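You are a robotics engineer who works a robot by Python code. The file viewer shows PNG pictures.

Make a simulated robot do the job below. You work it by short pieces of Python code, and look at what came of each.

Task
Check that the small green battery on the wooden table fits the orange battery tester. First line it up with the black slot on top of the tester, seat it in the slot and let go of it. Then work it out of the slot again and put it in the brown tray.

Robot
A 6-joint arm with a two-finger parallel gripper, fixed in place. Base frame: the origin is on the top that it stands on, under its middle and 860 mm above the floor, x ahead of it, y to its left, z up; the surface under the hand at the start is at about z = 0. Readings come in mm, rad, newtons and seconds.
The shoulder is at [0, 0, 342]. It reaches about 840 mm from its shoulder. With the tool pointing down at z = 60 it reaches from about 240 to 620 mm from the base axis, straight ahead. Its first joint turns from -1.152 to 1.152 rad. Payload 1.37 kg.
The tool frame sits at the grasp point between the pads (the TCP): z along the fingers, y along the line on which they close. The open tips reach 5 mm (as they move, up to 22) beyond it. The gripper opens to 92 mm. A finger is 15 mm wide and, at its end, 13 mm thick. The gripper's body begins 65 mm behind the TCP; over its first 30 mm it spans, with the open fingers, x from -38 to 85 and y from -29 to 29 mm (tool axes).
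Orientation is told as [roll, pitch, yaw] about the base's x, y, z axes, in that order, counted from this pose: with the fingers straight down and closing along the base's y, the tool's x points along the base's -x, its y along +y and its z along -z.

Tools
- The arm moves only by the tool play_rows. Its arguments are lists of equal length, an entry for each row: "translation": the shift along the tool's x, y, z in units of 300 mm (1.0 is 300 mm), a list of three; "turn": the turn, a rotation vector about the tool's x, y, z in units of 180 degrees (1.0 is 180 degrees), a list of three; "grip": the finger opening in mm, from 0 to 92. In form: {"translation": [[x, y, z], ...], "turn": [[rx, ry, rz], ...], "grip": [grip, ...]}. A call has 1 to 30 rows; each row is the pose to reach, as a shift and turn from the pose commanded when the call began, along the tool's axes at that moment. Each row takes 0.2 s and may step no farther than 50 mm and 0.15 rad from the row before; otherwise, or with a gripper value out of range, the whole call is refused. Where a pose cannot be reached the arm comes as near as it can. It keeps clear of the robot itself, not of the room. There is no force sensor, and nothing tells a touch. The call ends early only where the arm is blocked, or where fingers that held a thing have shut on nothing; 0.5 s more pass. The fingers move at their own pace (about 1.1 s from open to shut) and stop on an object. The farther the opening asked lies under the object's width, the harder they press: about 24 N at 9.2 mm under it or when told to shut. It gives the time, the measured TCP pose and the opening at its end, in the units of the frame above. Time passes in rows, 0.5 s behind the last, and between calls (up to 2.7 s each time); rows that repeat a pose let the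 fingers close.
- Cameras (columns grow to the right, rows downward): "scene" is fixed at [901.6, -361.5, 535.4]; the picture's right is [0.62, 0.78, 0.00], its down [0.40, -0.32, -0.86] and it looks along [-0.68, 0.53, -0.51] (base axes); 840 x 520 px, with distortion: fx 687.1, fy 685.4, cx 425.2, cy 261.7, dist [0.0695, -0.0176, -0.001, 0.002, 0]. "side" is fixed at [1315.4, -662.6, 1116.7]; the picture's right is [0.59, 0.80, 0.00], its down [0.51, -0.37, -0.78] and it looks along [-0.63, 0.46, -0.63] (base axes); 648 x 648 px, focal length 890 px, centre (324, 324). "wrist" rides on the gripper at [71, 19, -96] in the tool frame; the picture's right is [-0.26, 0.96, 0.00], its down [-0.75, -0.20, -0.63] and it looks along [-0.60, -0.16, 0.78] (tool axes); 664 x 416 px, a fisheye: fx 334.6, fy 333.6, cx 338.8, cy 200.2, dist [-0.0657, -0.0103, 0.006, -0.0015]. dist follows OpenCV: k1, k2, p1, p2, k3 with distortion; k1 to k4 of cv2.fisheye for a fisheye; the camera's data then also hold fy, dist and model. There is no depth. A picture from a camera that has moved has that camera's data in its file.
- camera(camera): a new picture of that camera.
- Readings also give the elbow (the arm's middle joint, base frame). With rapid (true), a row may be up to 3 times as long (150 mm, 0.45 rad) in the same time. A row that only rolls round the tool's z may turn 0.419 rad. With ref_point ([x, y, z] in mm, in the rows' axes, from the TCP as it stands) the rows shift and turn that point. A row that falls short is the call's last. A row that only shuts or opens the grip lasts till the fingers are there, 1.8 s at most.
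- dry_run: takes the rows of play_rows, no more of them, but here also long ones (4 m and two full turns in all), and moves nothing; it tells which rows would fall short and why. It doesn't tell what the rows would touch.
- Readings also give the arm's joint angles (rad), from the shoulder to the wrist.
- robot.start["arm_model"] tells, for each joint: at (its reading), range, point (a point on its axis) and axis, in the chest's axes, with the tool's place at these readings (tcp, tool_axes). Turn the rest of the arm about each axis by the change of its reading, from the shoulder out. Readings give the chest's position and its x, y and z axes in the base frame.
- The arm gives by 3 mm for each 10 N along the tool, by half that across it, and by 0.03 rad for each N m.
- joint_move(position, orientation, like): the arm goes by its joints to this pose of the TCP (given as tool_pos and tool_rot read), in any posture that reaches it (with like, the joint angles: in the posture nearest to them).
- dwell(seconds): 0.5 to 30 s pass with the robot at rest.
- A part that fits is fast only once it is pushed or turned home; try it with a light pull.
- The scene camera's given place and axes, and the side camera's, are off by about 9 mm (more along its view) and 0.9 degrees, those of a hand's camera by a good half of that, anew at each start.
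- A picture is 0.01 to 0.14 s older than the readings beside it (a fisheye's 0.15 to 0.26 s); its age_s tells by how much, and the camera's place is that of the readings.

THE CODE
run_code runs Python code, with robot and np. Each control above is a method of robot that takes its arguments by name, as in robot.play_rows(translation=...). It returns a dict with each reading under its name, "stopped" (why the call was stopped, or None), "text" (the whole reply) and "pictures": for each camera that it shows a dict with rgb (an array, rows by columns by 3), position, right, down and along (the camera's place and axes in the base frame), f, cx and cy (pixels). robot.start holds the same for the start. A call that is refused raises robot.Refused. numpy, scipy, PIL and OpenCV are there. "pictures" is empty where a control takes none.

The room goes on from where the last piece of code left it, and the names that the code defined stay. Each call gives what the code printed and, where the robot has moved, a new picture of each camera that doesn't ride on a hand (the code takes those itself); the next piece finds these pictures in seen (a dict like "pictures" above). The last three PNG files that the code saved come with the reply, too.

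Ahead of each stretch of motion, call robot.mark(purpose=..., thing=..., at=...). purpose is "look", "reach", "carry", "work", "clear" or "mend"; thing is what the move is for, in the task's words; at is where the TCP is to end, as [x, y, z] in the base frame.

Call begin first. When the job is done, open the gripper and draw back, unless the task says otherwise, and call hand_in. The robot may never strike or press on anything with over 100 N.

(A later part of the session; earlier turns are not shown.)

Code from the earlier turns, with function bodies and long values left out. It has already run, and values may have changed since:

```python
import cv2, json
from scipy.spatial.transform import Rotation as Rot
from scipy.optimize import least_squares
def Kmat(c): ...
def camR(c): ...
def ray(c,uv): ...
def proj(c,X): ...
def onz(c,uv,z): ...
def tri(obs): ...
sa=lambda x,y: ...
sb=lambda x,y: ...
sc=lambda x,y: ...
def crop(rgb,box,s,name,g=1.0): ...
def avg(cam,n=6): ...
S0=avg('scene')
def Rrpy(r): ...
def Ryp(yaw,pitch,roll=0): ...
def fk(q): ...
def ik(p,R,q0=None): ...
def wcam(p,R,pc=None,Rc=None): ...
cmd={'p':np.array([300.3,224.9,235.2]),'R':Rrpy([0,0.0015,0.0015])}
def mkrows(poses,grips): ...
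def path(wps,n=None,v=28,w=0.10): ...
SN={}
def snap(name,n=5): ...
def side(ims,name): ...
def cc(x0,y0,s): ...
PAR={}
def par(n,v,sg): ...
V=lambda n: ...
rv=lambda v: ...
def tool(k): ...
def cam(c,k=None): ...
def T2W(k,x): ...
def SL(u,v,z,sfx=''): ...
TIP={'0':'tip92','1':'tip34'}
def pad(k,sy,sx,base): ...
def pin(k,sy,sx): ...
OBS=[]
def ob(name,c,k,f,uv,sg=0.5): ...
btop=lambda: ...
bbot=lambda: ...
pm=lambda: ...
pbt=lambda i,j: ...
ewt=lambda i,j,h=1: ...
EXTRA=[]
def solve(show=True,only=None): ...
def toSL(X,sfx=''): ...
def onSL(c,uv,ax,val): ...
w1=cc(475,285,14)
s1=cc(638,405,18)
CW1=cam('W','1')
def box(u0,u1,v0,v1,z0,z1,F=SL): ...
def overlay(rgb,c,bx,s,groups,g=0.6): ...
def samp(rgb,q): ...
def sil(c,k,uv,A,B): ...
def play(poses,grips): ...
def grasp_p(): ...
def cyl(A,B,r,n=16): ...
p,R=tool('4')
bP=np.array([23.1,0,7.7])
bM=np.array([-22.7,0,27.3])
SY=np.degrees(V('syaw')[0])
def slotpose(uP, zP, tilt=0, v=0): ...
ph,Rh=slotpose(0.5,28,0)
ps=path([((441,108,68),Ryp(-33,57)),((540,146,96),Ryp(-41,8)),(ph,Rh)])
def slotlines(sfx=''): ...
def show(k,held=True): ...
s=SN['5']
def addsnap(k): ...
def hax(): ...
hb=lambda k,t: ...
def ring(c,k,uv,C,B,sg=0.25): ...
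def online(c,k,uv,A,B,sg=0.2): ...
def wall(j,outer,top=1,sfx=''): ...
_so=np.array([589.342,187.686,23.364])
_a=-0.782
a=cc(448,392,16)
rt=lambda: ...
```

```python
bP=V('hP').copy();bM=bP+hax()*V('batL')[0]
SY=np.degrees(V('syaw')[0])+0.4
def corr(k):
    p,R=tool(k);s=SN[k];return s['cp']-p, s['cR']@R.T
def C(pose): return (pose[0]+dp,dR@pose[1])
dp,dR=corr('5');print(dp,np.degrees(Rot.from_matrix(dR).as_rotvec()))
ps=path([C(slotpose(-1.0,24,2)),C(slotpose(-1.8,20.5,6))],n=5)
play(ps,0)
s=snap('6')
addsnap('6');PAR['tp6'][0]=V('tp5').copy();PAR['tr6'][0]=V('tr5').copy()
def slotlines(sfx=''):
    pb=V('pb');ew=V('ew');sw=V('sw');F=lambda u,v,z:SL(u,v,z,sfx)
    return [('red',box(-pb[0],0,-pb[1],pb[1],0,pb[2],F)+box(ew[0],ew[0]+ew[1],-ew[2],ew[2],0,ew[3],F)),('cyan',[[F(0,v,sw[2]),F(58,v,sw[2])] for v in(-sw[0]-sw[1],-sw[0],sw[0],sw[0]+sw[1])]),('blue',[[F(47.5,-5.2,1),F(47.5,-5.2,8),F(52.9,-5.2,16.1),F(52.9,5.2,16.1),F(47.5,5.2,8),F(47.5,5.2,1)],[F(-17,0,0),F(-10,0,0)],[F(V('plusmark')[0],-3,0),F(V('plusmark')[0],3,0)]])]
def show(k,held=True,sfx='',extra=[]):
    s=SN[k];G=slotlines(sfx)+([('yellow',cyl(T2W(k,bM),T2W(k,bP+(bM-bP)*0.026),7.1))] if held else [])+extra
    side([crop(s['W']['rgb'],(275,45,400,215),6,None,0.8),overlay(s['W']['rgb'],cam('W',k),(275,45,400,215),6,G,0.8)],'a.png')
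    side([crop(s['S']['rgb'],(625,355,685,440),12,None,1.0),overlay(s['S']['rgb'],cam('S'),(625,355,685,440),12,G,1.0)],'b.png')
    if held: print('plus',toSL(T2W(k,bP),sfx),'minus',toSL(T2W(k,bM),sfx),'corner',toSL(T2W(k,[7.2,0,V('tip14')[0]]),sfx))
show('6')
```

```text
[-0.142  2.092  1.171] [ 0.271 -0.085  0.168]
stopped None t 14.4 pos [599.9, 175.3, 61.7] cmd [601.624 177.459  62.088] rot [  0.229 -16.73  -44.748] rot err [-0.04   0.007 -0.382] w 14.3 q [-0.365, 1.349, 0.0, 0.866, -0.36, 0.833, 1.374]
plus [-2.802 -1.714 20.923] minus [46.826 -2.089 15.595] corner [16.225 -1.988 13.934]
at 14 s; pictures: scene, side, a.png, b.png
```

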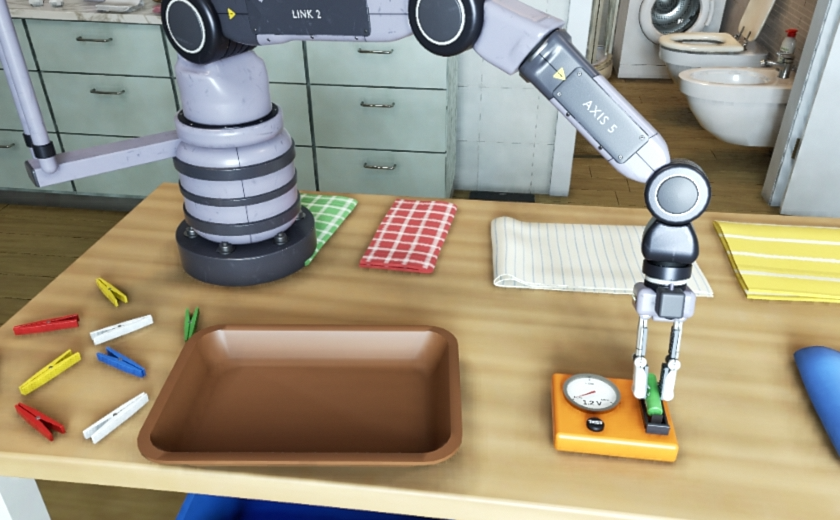

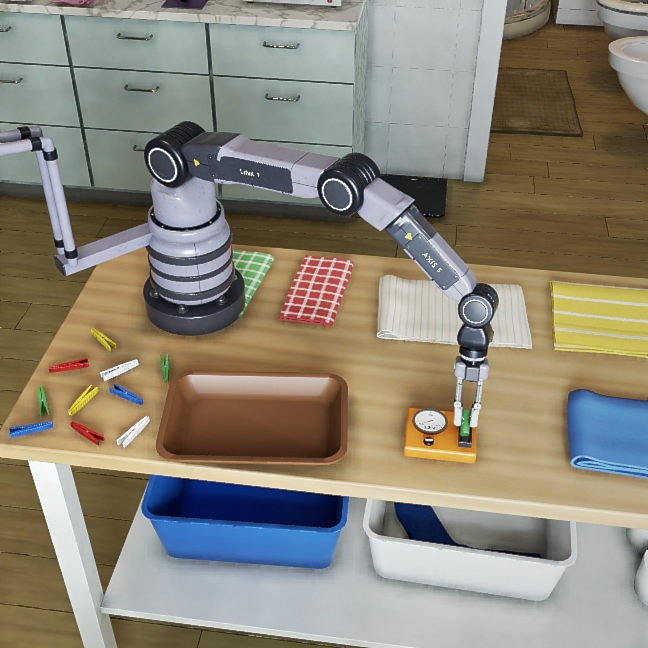

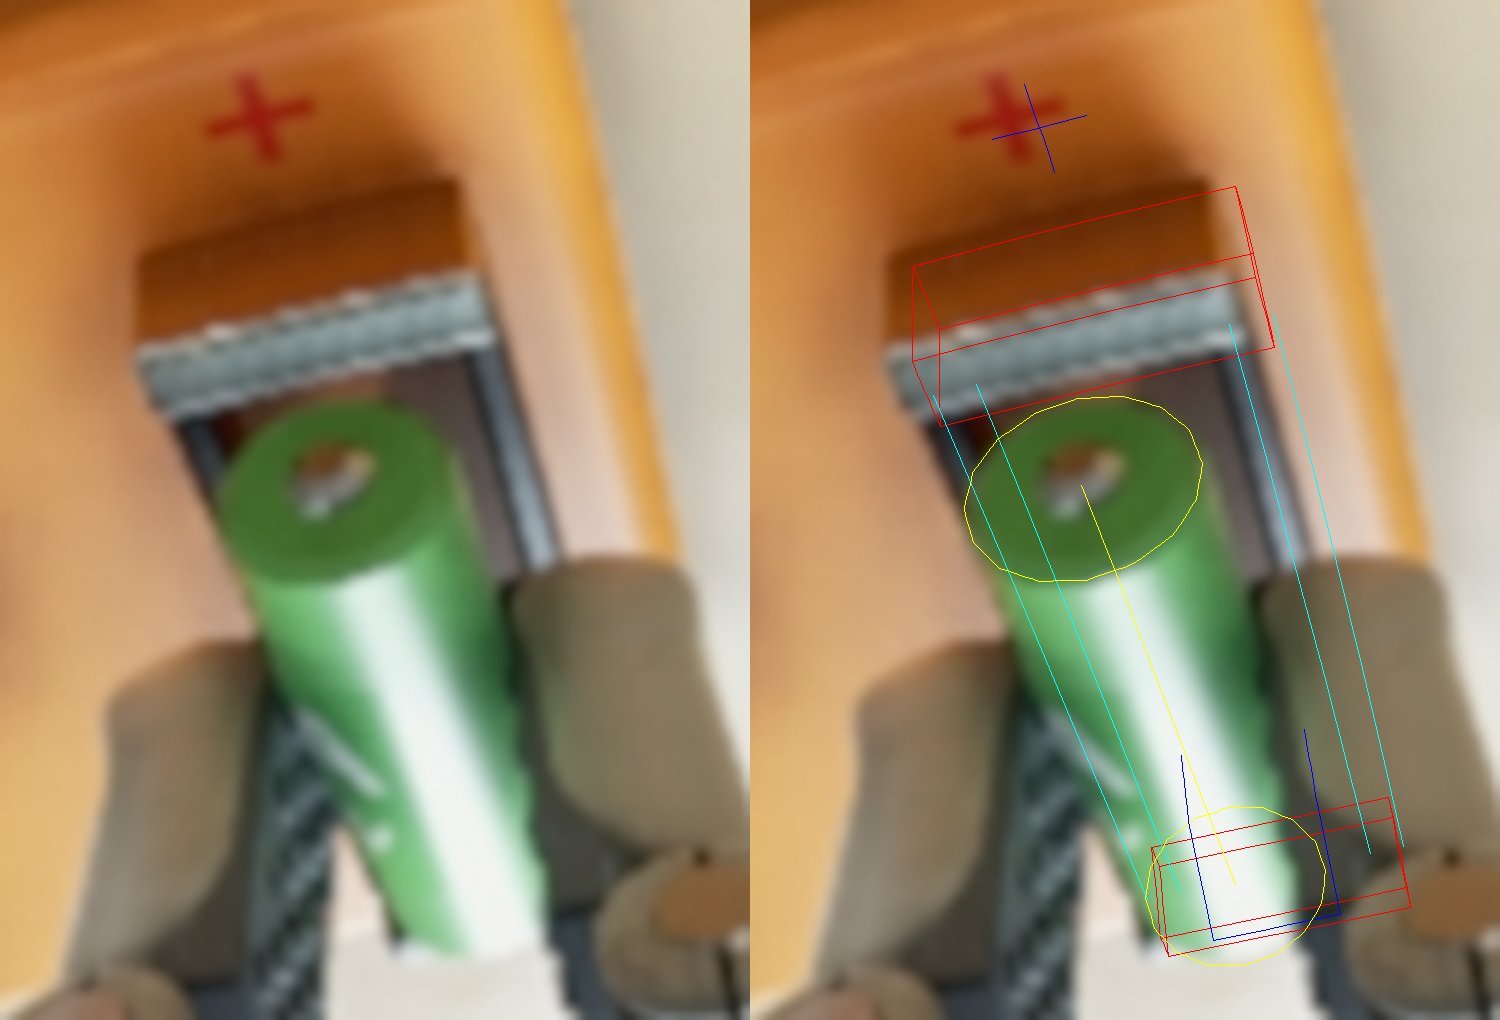

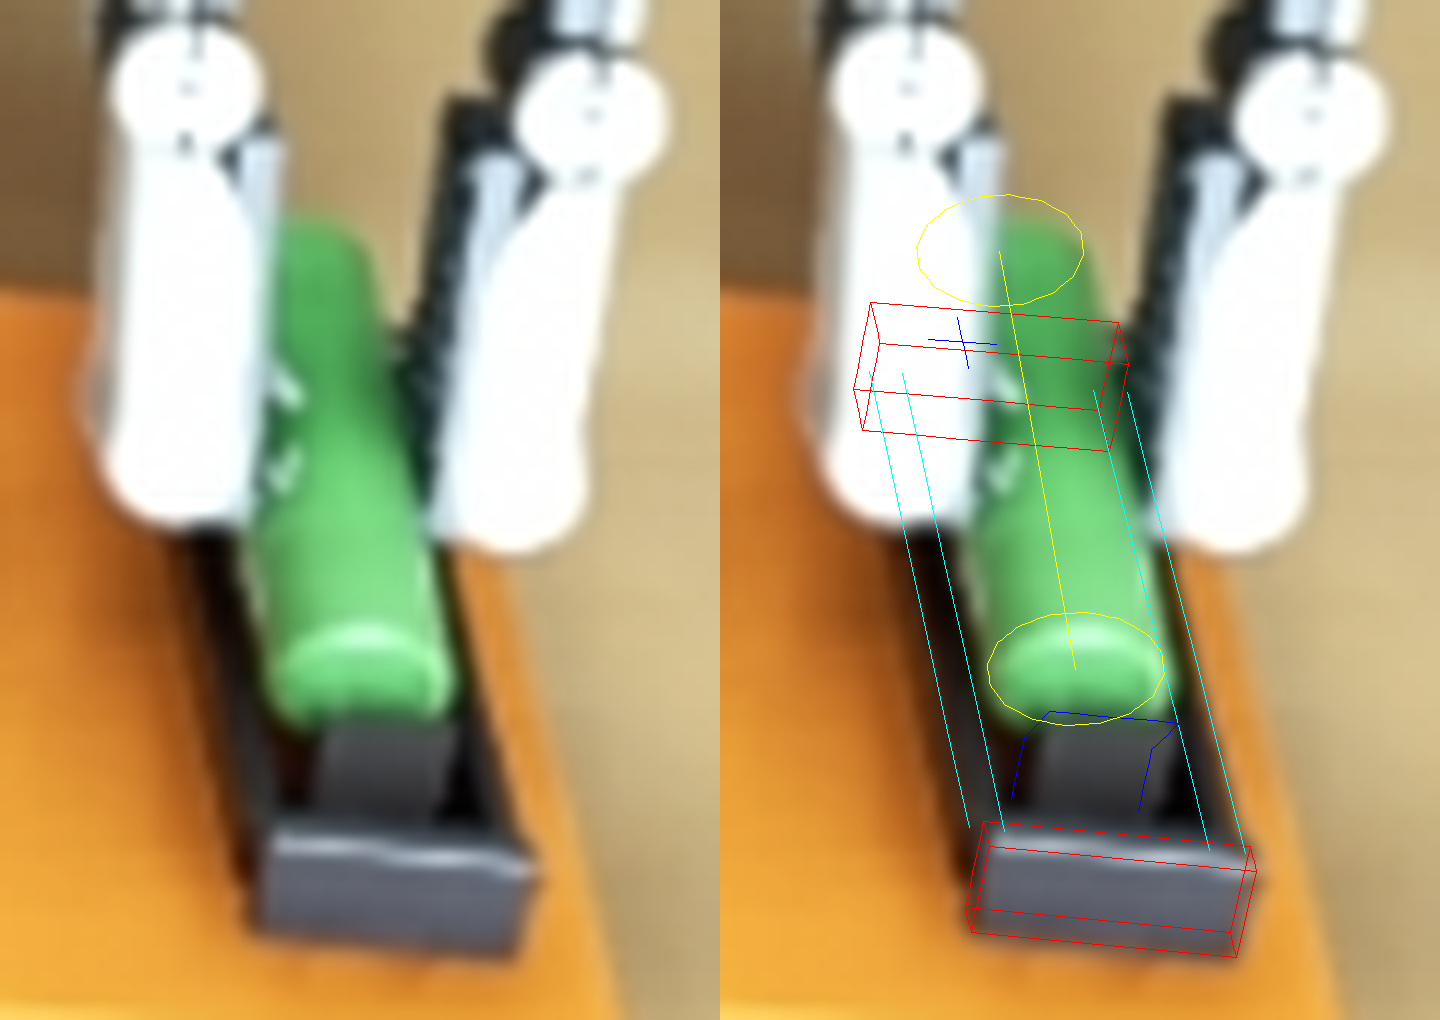

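```python
def addsnap(k): par('tp'+k,[0,0,0],0.9);par('tr'+k,[0,0,0],0.003)
for k in '012356': PAR['tp'+k][2][:]=0.9;PAR['tr'+k][2][:]=0.003
TIP['6']='tip14'
aw=cc(275,45,6);as_=cc(625,355,12)
def wobs(k,plus,corners,sfx=''):
    F=lambda u,v,z:SL(u,v,z,sfx)
    if plus: ob('plus','W',k,lambda:F(V('plusmark')[0],0,0),aw(*plus),0.3)
    for (i,j,h),u in zip([(1,-1,0),(1,1,0),(1,-1,1),(1,1,1),(0,-1,1),(0,1,1)],corners):
        if u: ob('slot','W',k,(lambda i=i,j=j,h=h:F(-i*V('pb')[0],j*V('pb')[1],h*V('pb')[2])),aw(*u),0.7)
wobs('6',(260,118),[(134,261),(459,177),(133,351),(481,268),(165,420),(500,340)])
for u,w_ in [((180,440),wall(-1,1)),((472,375),wall(1,0)),((522,555),wall(1,0)),((515,375),wall(1,1)),((560,540),wall(1,1))]: EXTRA.append(online('W','6',aw(*u),*w_))
ob('hP','W','6',hb('6','P'),aw(330,473),0.6)
ob('hM','S','6',hb('6','M'),as_(362,677),0.4)
ob('f','S','6',pin('6',-1,-1),as_(188,88),0.3);ob('f','S','6',pin('6',1,-1),as_(593,117),0.3)
for u in [(380,310),(438,580),(250,590)]: EXTRA.append(sil('S','6',as_(*u),hb('6','P'),hb('6','M')))
solve(only=['so','syaw','hP','hA','nub','batL','tip14','ramp','pb','sw','tp6','tr6','tp5','tr5'])
bP=V('hP').copy();bM=bP+hax()*V('batL')[0]
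show('5');show('6');print(corr('5')[0],corr('6')[0])
```

```text
cost 94.59713846421066 276
batL [49.55] +- [0.394]
so [588.488 188.306  24.899] +- [0.579 0.525 0.735]
syaw [-0.78] +- [0.003]
pb [ 5.708 10.699 10.275] +- [0.187 0.085 0.222]
sw [8.184 2.835 7.041] +- [0.083 0.116 0.334]
tp5 [-0.782 -0.224 -0.418] +- [0.607 0.533 0.562]
tr5 [-0.002  0.004  0.002] +- [0.003 0.003 0.003]
tip14 [21.371] +- [0.616]
hP [23.228  0.343  9.409] +- [0.298 0.149 0.67 ]
hA [ 0.399 -0.012] +- [0.008 0.004]
nub [1.259] +- [0.239]
ramp [52.876 15.915] +- [0.376 0.426]
tp6 [ 0.809 -0.514 -0.731] +- [0.591 0.522 0.576]
tr6 [ 0.002 -0.004 -0.003] +- [0.003 0.003 0.003]
res f W 0 [509.786 207.786] [-2.682  0.463]
res dial W 5 [210.25 127.75] [-2.001  0.088]
res f S 6 [673.917 364.25 ] [0.751 0.11 ]
plus [ 3.615 -1.403 25.872] minus [53.162 -2.132 26.221] corner [23.061 -1.836 21.205]
plus [-1.319 -0.497 20.351] minus [47.955 -1.179 15.14 ] corner [17.483 -0.838 13.531]
[0.522 1.764 1.184] [0.915 2.673 1.118]
at 14 s; pictures: a.png, b.png
```

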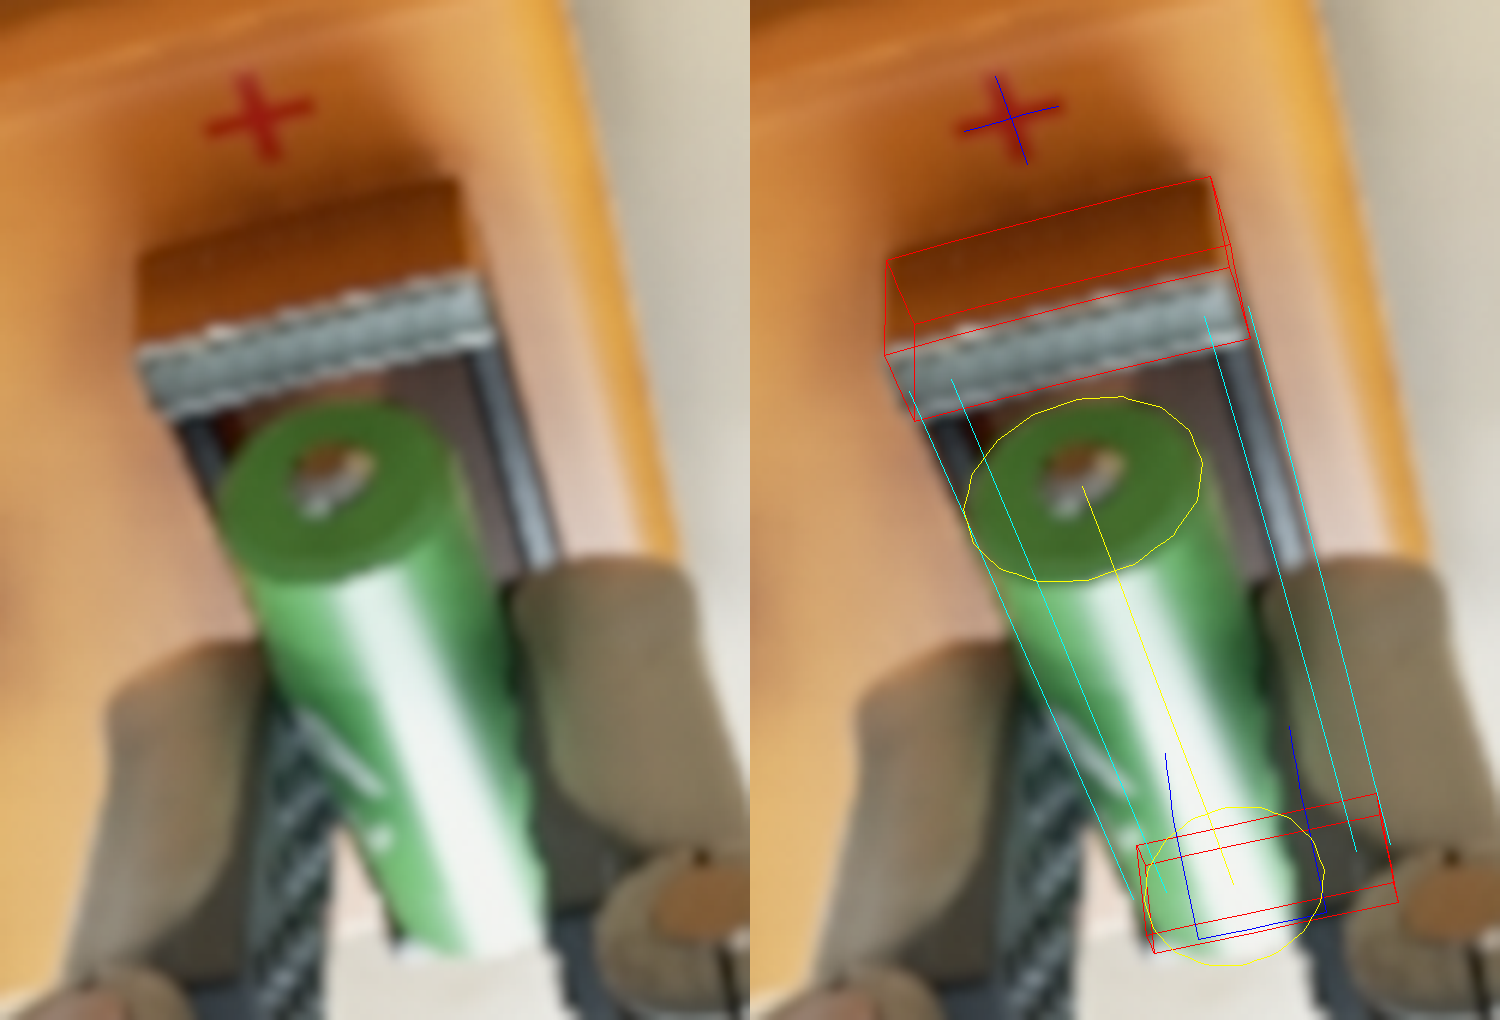

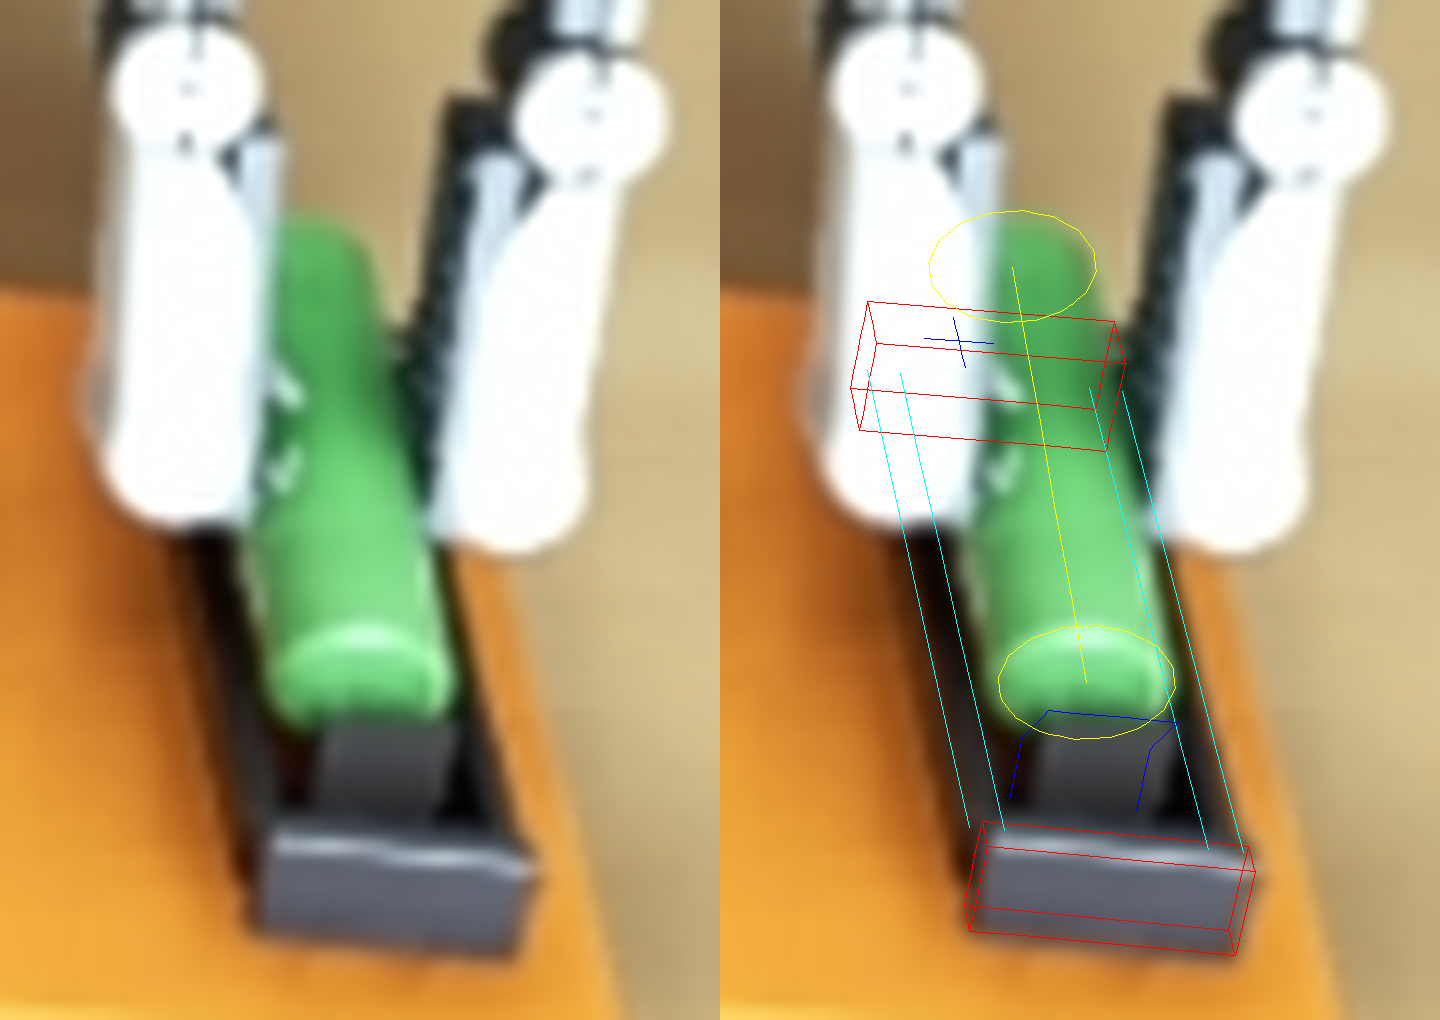

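```python
SY=np.degrees(V('syaw')[0])+0.7
dp,dR=corr('6')
robot.mark(purpose='work',thing='small green battery into the black slot',at=slotpose(1.0,11,-1.5)[0].round(1).tolist())
ps=[C(slotpose(*a)) for a in [(-1.0,19.2,6),(0.3,18.5,6),(1.6,17.8,5.5),(1.9,16.2,4),(1.9,14.8,2.5)]]
play(ps,0)
def snapc(k):
    s=snap(k);addsnap(k);TIP[k]='tip14'
    PAR['tp'+k][0]=s['cp']-dp-s['p'];PAR['tr'+k][0]=Rot.from_matrix(dR.T@s['cR']@s['R'].T).as_rotvec()
    return s
def tester_shift(k):
    out=[]
    for key,ref,bxs in(('S',S0,[(548,368,625,456),(640,440,685,466)]),):
        for x0,y0,x1,y1 in bxs:
            A=ref['rgb'][y0:y1,x0:x1].mean(2).astype(np.float32);B=SN[k][key]['rgb'][y0:y1,x0:x1].mean(2).astype(np.float32)
            try: out.append(cv2.findTransformECC(A,B,np.eye(2,3,dtype=np.float32),cv2.MOTION_TRANSLATION)[1][:,2])
            except Exception as e: out.append(None)
    print('tester shift px',out)
s=snapc('7');show('7');tester_shift('7')
```

```text
stopped None t 15.8 pos [603.0, 174.2, 57.7] cmd [603.83  176.536  57.712] rot [ -0.516 -20.111 -43.43 ] rot err [-0.132  0.297 -0.163] w 14.0 q [-0.38, 1.358, 0.0, 0.873, -0.449, 0.819, 1.435]
plus [ 1.9 -0.  14.8] minus [51.406  0.015 12.639] corner [21.089 -0.108  9.153]
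tester shift px [array([0.248, 0.91 ], dtype=float32), array([0.143, 1.417], dtype=float32)]
at 16 s; pictures: scene, side, a.png, b.png
```

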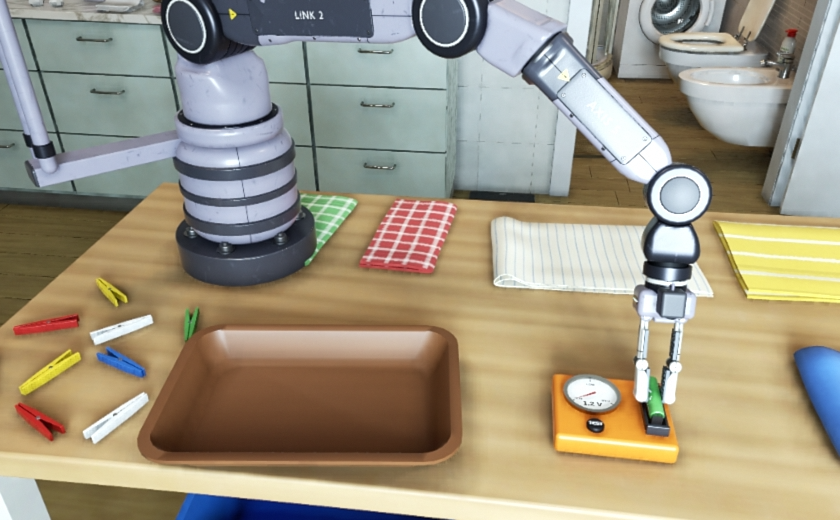

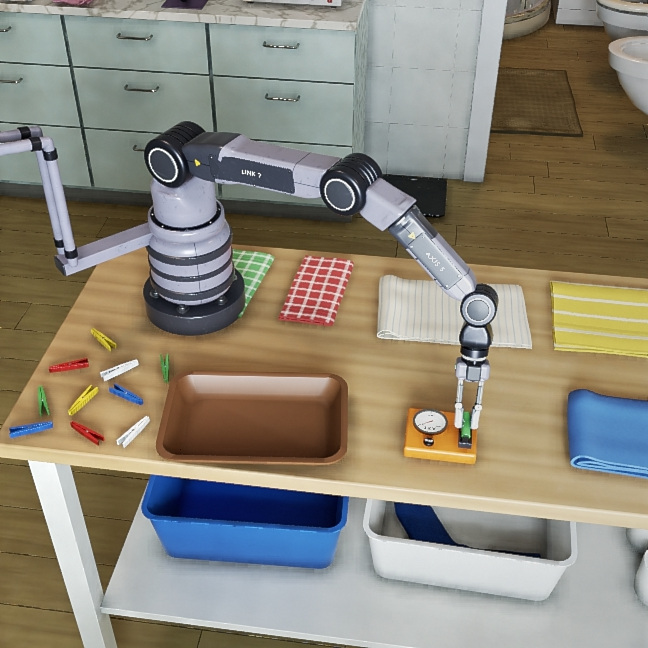

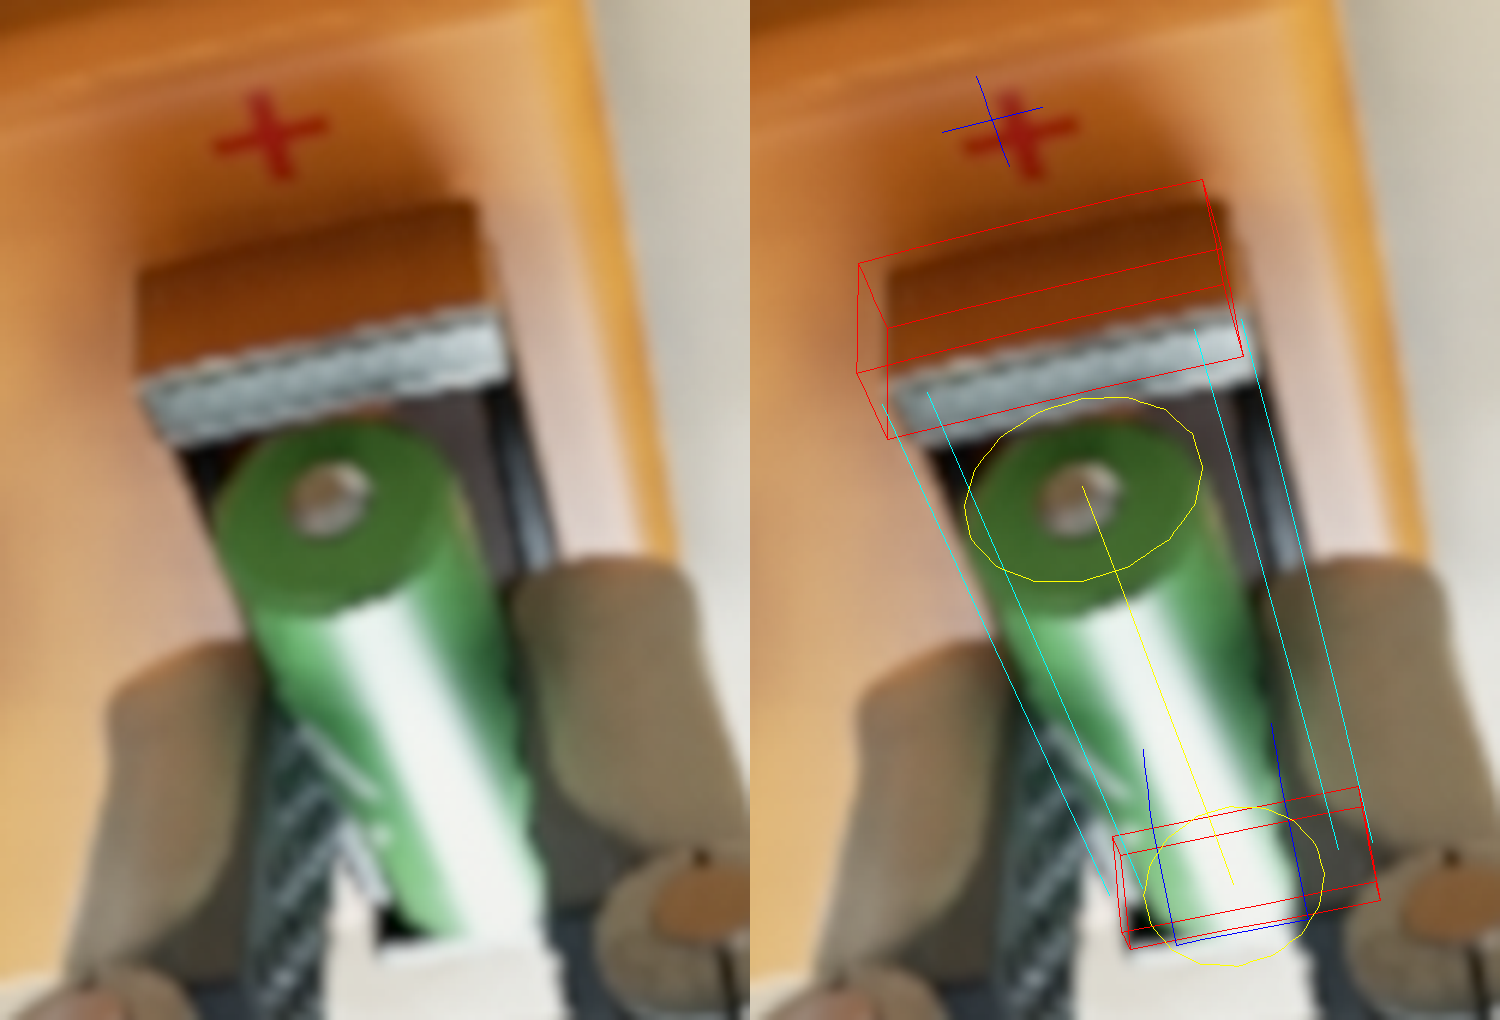

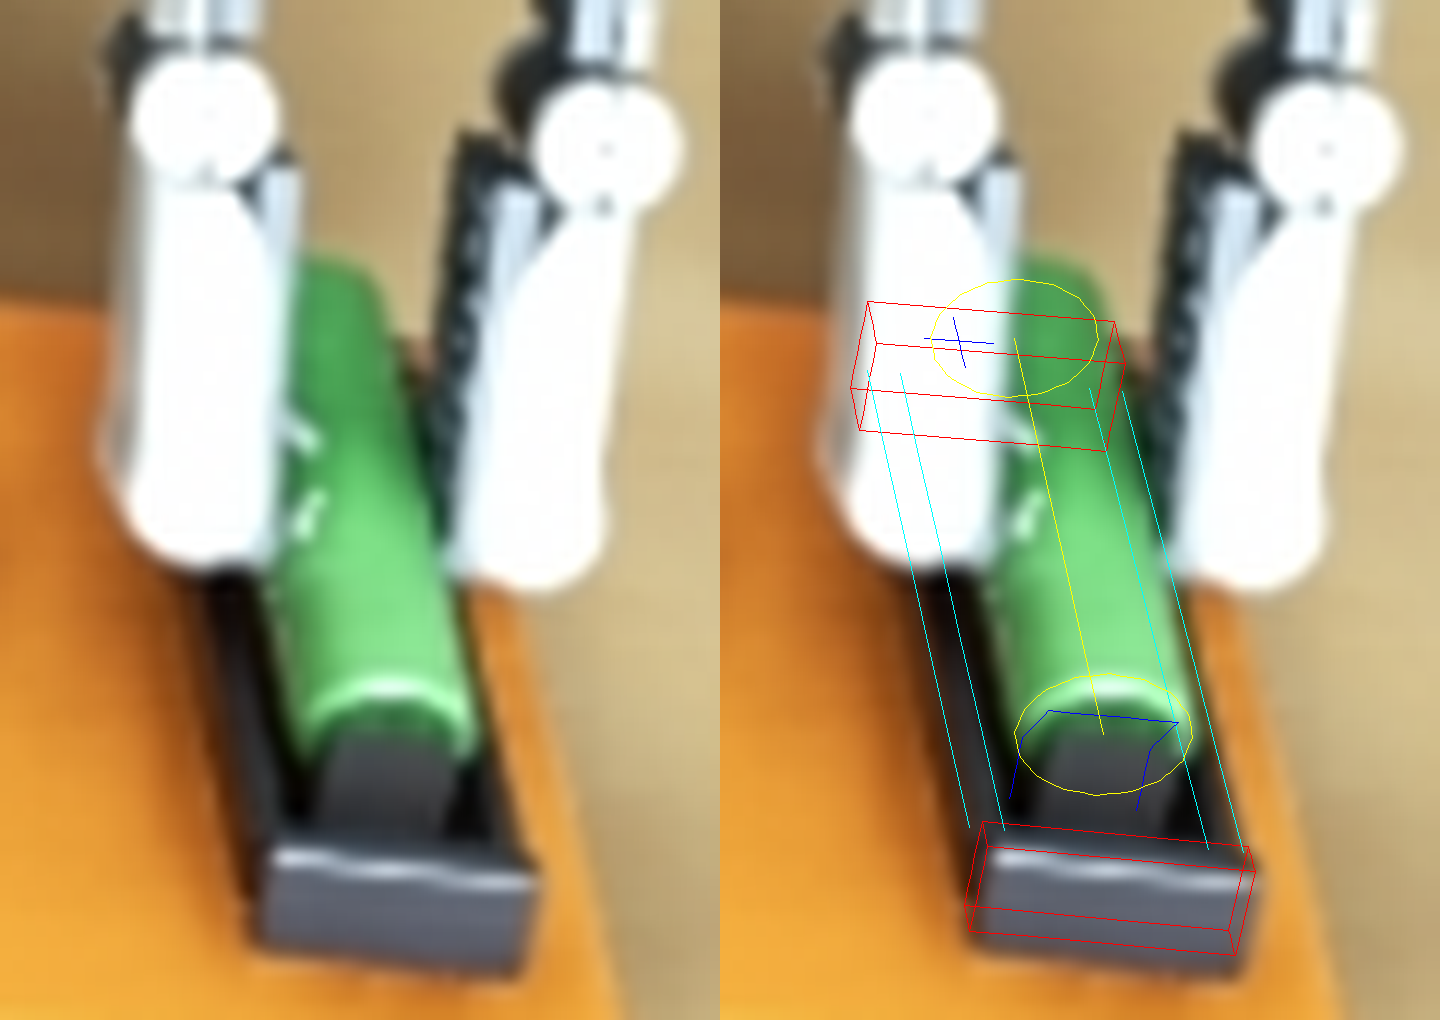

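```python
GPAR=dict(PAR);GOBS=list(OBS);GEXTRA=list(EXTRA)
def lsolve(names):
    sz=[len(PAR[n][0]) for n in names];ix=np.r_[0,np.cumsum(sz)]
    pr=np.concatenate([PAR[n][1] for n in names]);sg=np.concatenate([PAR[n][2] for n in names])
    def f(x):
        y=pr+x*sg
        for i,n in enumerate(names): PAR[n][0]=y[ix[i]:ix[i+1]]
        return np.concatenate([x]+[(proj(cam(c,k),g())[0]-uv)/s_ for n,c,k,g,uv,s_ in OBS]+[np.atleast_1d(e()) for e in EXTRA])
    so=least_squares(f,np.zeros(len(pr)),loss='soft_l1',f_scale=2);r=f(so.x)
    sd=np.sqrt(np.diag(np.linalg.inv(so.jac.T@so.jac)))*sg
    for i,n in enumerate(names): print(n,PAR[n][0],'+-',sd[ix[i]:ix[i+1]])
    print('res',r[len(pr):].round(1))
def newlocal(k,prev=''):
    OBS.clear();EXTRA.clear()
    par('so'+k,V('so'+prev),[4,4,0.02]);par('syaw'+k,V('syaw'+prev),0.05)
    par('tp'+k,(V('tp'+k)+[0,-0.3,-0.5])/2,0.7);par('tr'+k,V('tr'+k)/2,0.003)
def shiftobs(k,d1,d2):
    for X_,d in((toSL(onz(cam('S'),(586,410),V('so')[2])),d1),(toSL(onz(cam('S'),(662,450),V('so')[2]-8)),d2)):
        ob('t','S',k,(lambda X_=X_:SL(*X_,k)),proj(cam('S'),SL(*X_))[0]+d,0.1)
k='7';newlocal(k);shiftobs(k,[0.248,0.91],[0.143,1.417])
wobs(k,(271,137),[(136,274),(476,200),(134,383),(499,302),(170,450),(518,378)],k)
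def newbat(k):
    par('bP'+k,bP,[3,0.3,3]);ax=bM-bP;par('bA'+k,[np.arctan2(ax[2],-ax[0]),ax[1]/50],[0.2,0.006])
def hbk(k,t):
    def f():
        b,y=V('bA'+k);return T2W(k,V('bP'+k)+np.array([-np.cos(b),y,np.sin(b)])*(V('batL')[0] if t=='M' else V('nub')[0] if t=='F' else 0))
    return f
newbat(k);Pk,Fk,Mk=[hbk(k,t) for t in 'PFM']
ob('hP','W',k,Pk,aw(327,497),0.6)
for u in [(213,540),(350,418),(270,440),(440,450),(310,618)]: EXTRA.append(ring('W',k,aw(*u),Fk,Mk))
for u in [(248,630),(385,890),(490,560)]: EXTRA.append(sil('W',k,aw(*u),Pk,Mk))
EXTRA.append(ring('W',k,aw(450,938),Mk,Pk));EXTRA.append(ring('S',k,as_(320,256),Fk,Mk,0.5))
for u in [(395,340),(462,660),(285,690)]: EXTRA.append(sil('S',k,as_(*u),Pk,Mk))
ob('f','S',k,pin(k,-1,-1),as_(205,119),0.3);ob('f','S',k,pin(k,1,-1),as_(608,149),0.3)
lsolve(['so'+k,'syaw'+k,'tp'+k,'tr'+k,'bP'+k,'bA'+k])
print('tester',toSL(V('so7')),np.degrees(V('syaw7')-V('syaw')))
def setbat(k):
    global bP,bM
    p,R=tool(k);bP=R.T@(hbk(k,'P')()-p);bM=R.T@(hbk(k,'M')()-p);print(bP,bM)
setbat(k);show(k,sfx=k);print(corr(k)[0])
```

```text
so7 [590.39  187.398  24.899] +- [0.149 0.118 0.02 ]
syaw7 [-0.792] +- [0.002]
tp7 [-0.402  0.135  0.047] +- [0.149 0.156 0.184]
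tr7 [ 0.    -0.004 -0.001] +- [0.003 0.003 0.003]
bP7 [22.535  0.322  7.154] +- [0.213 0.118 0.417]
bA7 [ 0.484 -0.01 ] +- [0.008 0.004]
res [ 0.9 -0.9  0.   0.9  0.4  0.1 -0.1  0.3 -0.1 -0.2  0.2  0.1 -0.6  0.6 -1.7 -0.2 -1.2 -0.9  0.4  0.7 -1.2  0.5  0.5  0.4  0.9 -0.8  0.5  0.6  0.8
  1.3  1.8  1.8 -0.8 -1.3  0.8  0.9 -0.3]
tester [1.99  0.692 0.   ] [-0.672]
[22.535  0.322  7.154] [-21.313  -0.17   30.229]
plus [-0.786 -0.796 18.327] minus [48.336  0.132 11.878] corner [18.528 -0.589 10.306]
[ 1.232  2.201 -0.035]
at 16 s; pictures: a.png, b.png
```

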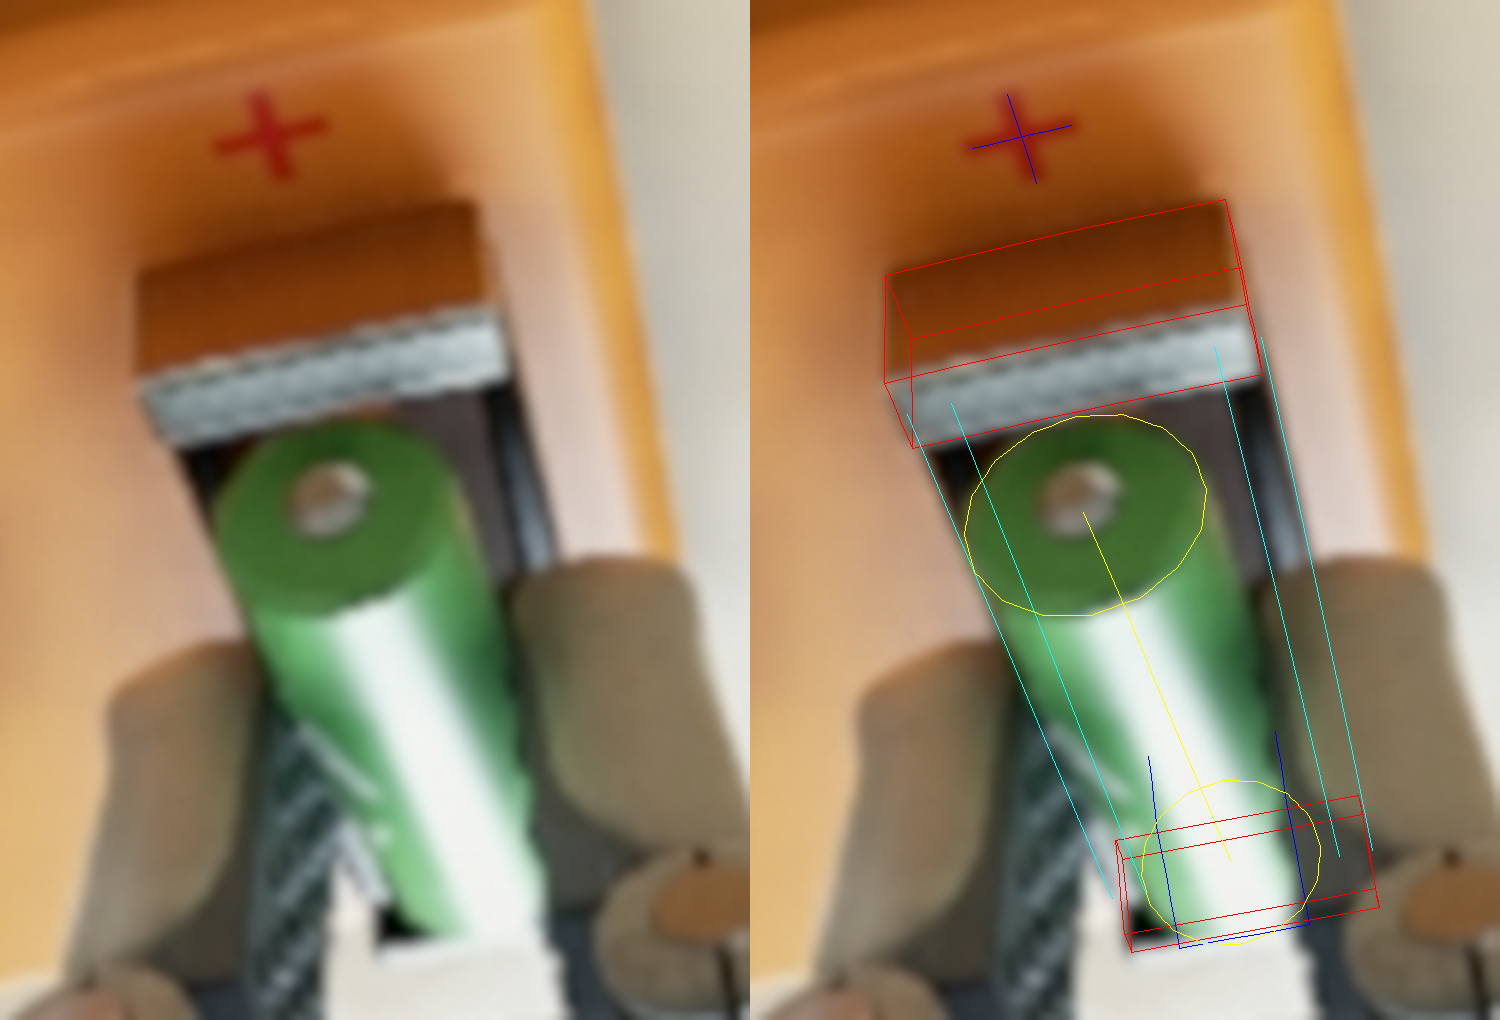

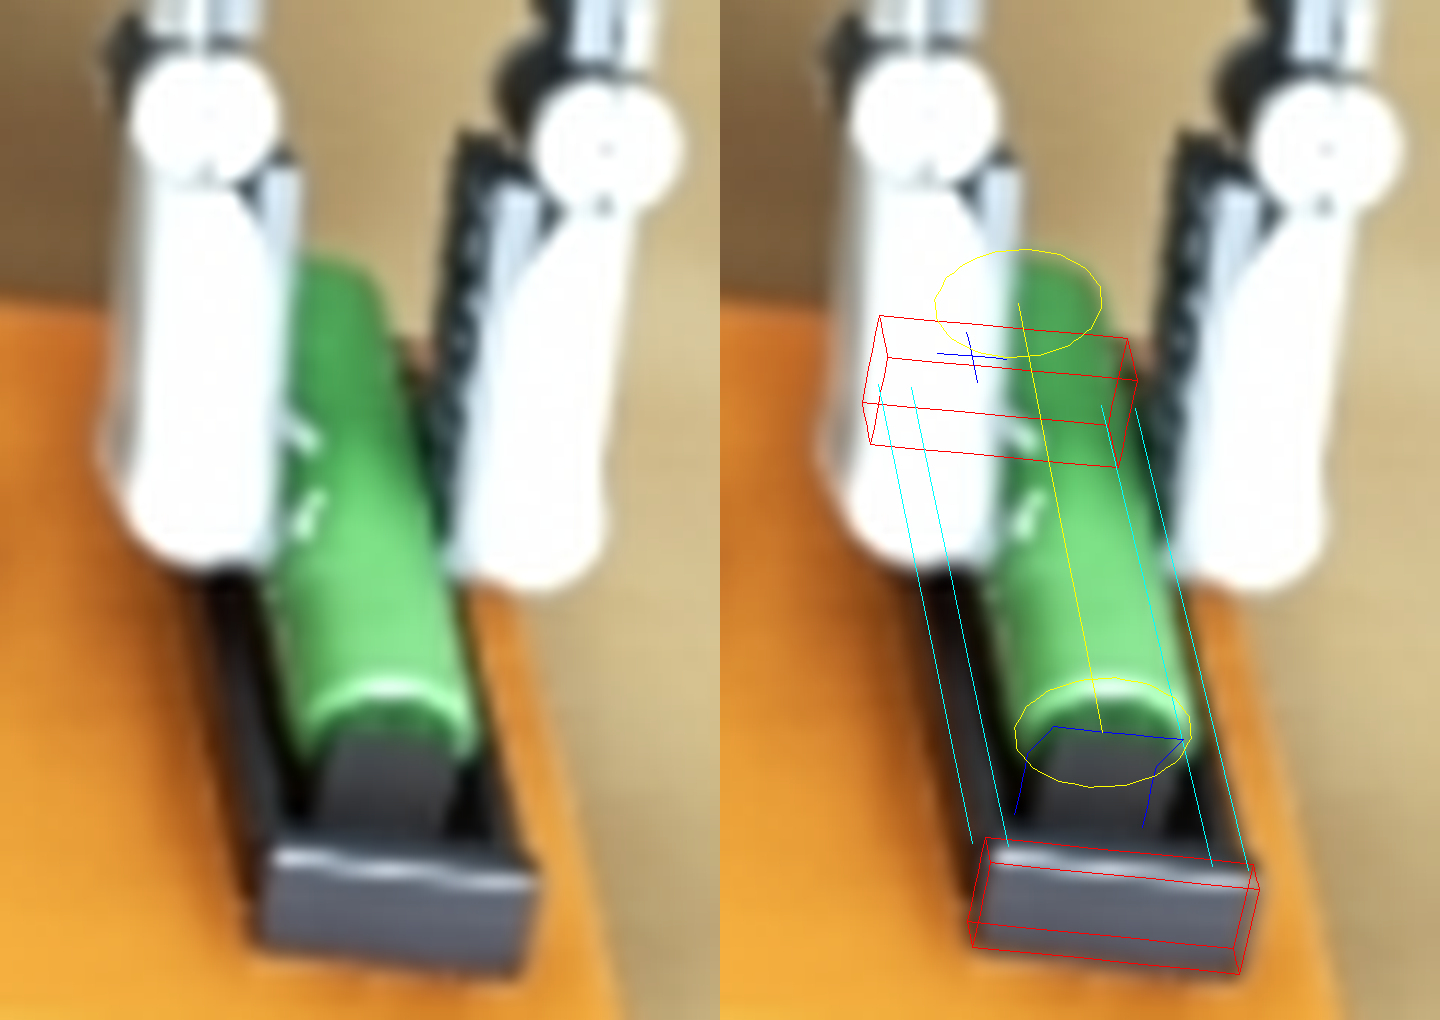

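```python
CUR='7'
def slotpose(uP,zP,tilt=0,v=0):
    ax=bM-bP;beta=np.degrees(np.arctan2(ax[2],-ax[0]))
    R=Ryp(SY,-beta+tilt);return SL(uP,v,zP,CUR)-R@bP,R
SY=np.degrees(V('syaw7')[0])+0.4
dp=np.array([0.9,2.1,1.0]);dR=corr('7')[1]
robot.mark(purpose='work',thing='small green battery into the black slot',at=slotpose(0.5,9.5,-11)[0].round(1).tolist())
ps=[C(slotpose(*a)) for a in [(-1.0,19.2,4),(-0.3,19.6,-0.5),(1.0,19.0,-3.5),(1.3,17,-6),(1.2,14,-8.5)]]
print(cmd['p'],[p for p,R in ps])
play(ps,0)
s=snapc('8');show('8',sfx=CUR);tester_shift('8')
```

```text
[603.83  176.536  57.712] [array([602.912, 177.44 ,  60.725]), array([602.497, 177.847,  62.469]), array([602.766, 177.566,  62.707]), array([602.417, 177.912,  61.368]), array([601.767, 178.562,  58.995])]
stopped None t 17.1 pos [603.3, 176.8, 59.6] cmd [601.767 178.562  58.995] rot [ -0.172 -36.039 -44.863] rot err [-0.063  0.311 -0.22 ] w 14.0 q [-0.459, 1.36, 0.0, 0.97, -0.885, 0.806, 1.874]
plus [ 1.2 -0.  14. ] minus [50.208 -0.15  21.324] corner [21.976 -0.177 11.605]
tester shift px [array([0.408, 1.536], dtype=float32), array([0.002, 2.585], dtype=float32)]
at 17 s; pictures: scene, side, a.png, b.png
```

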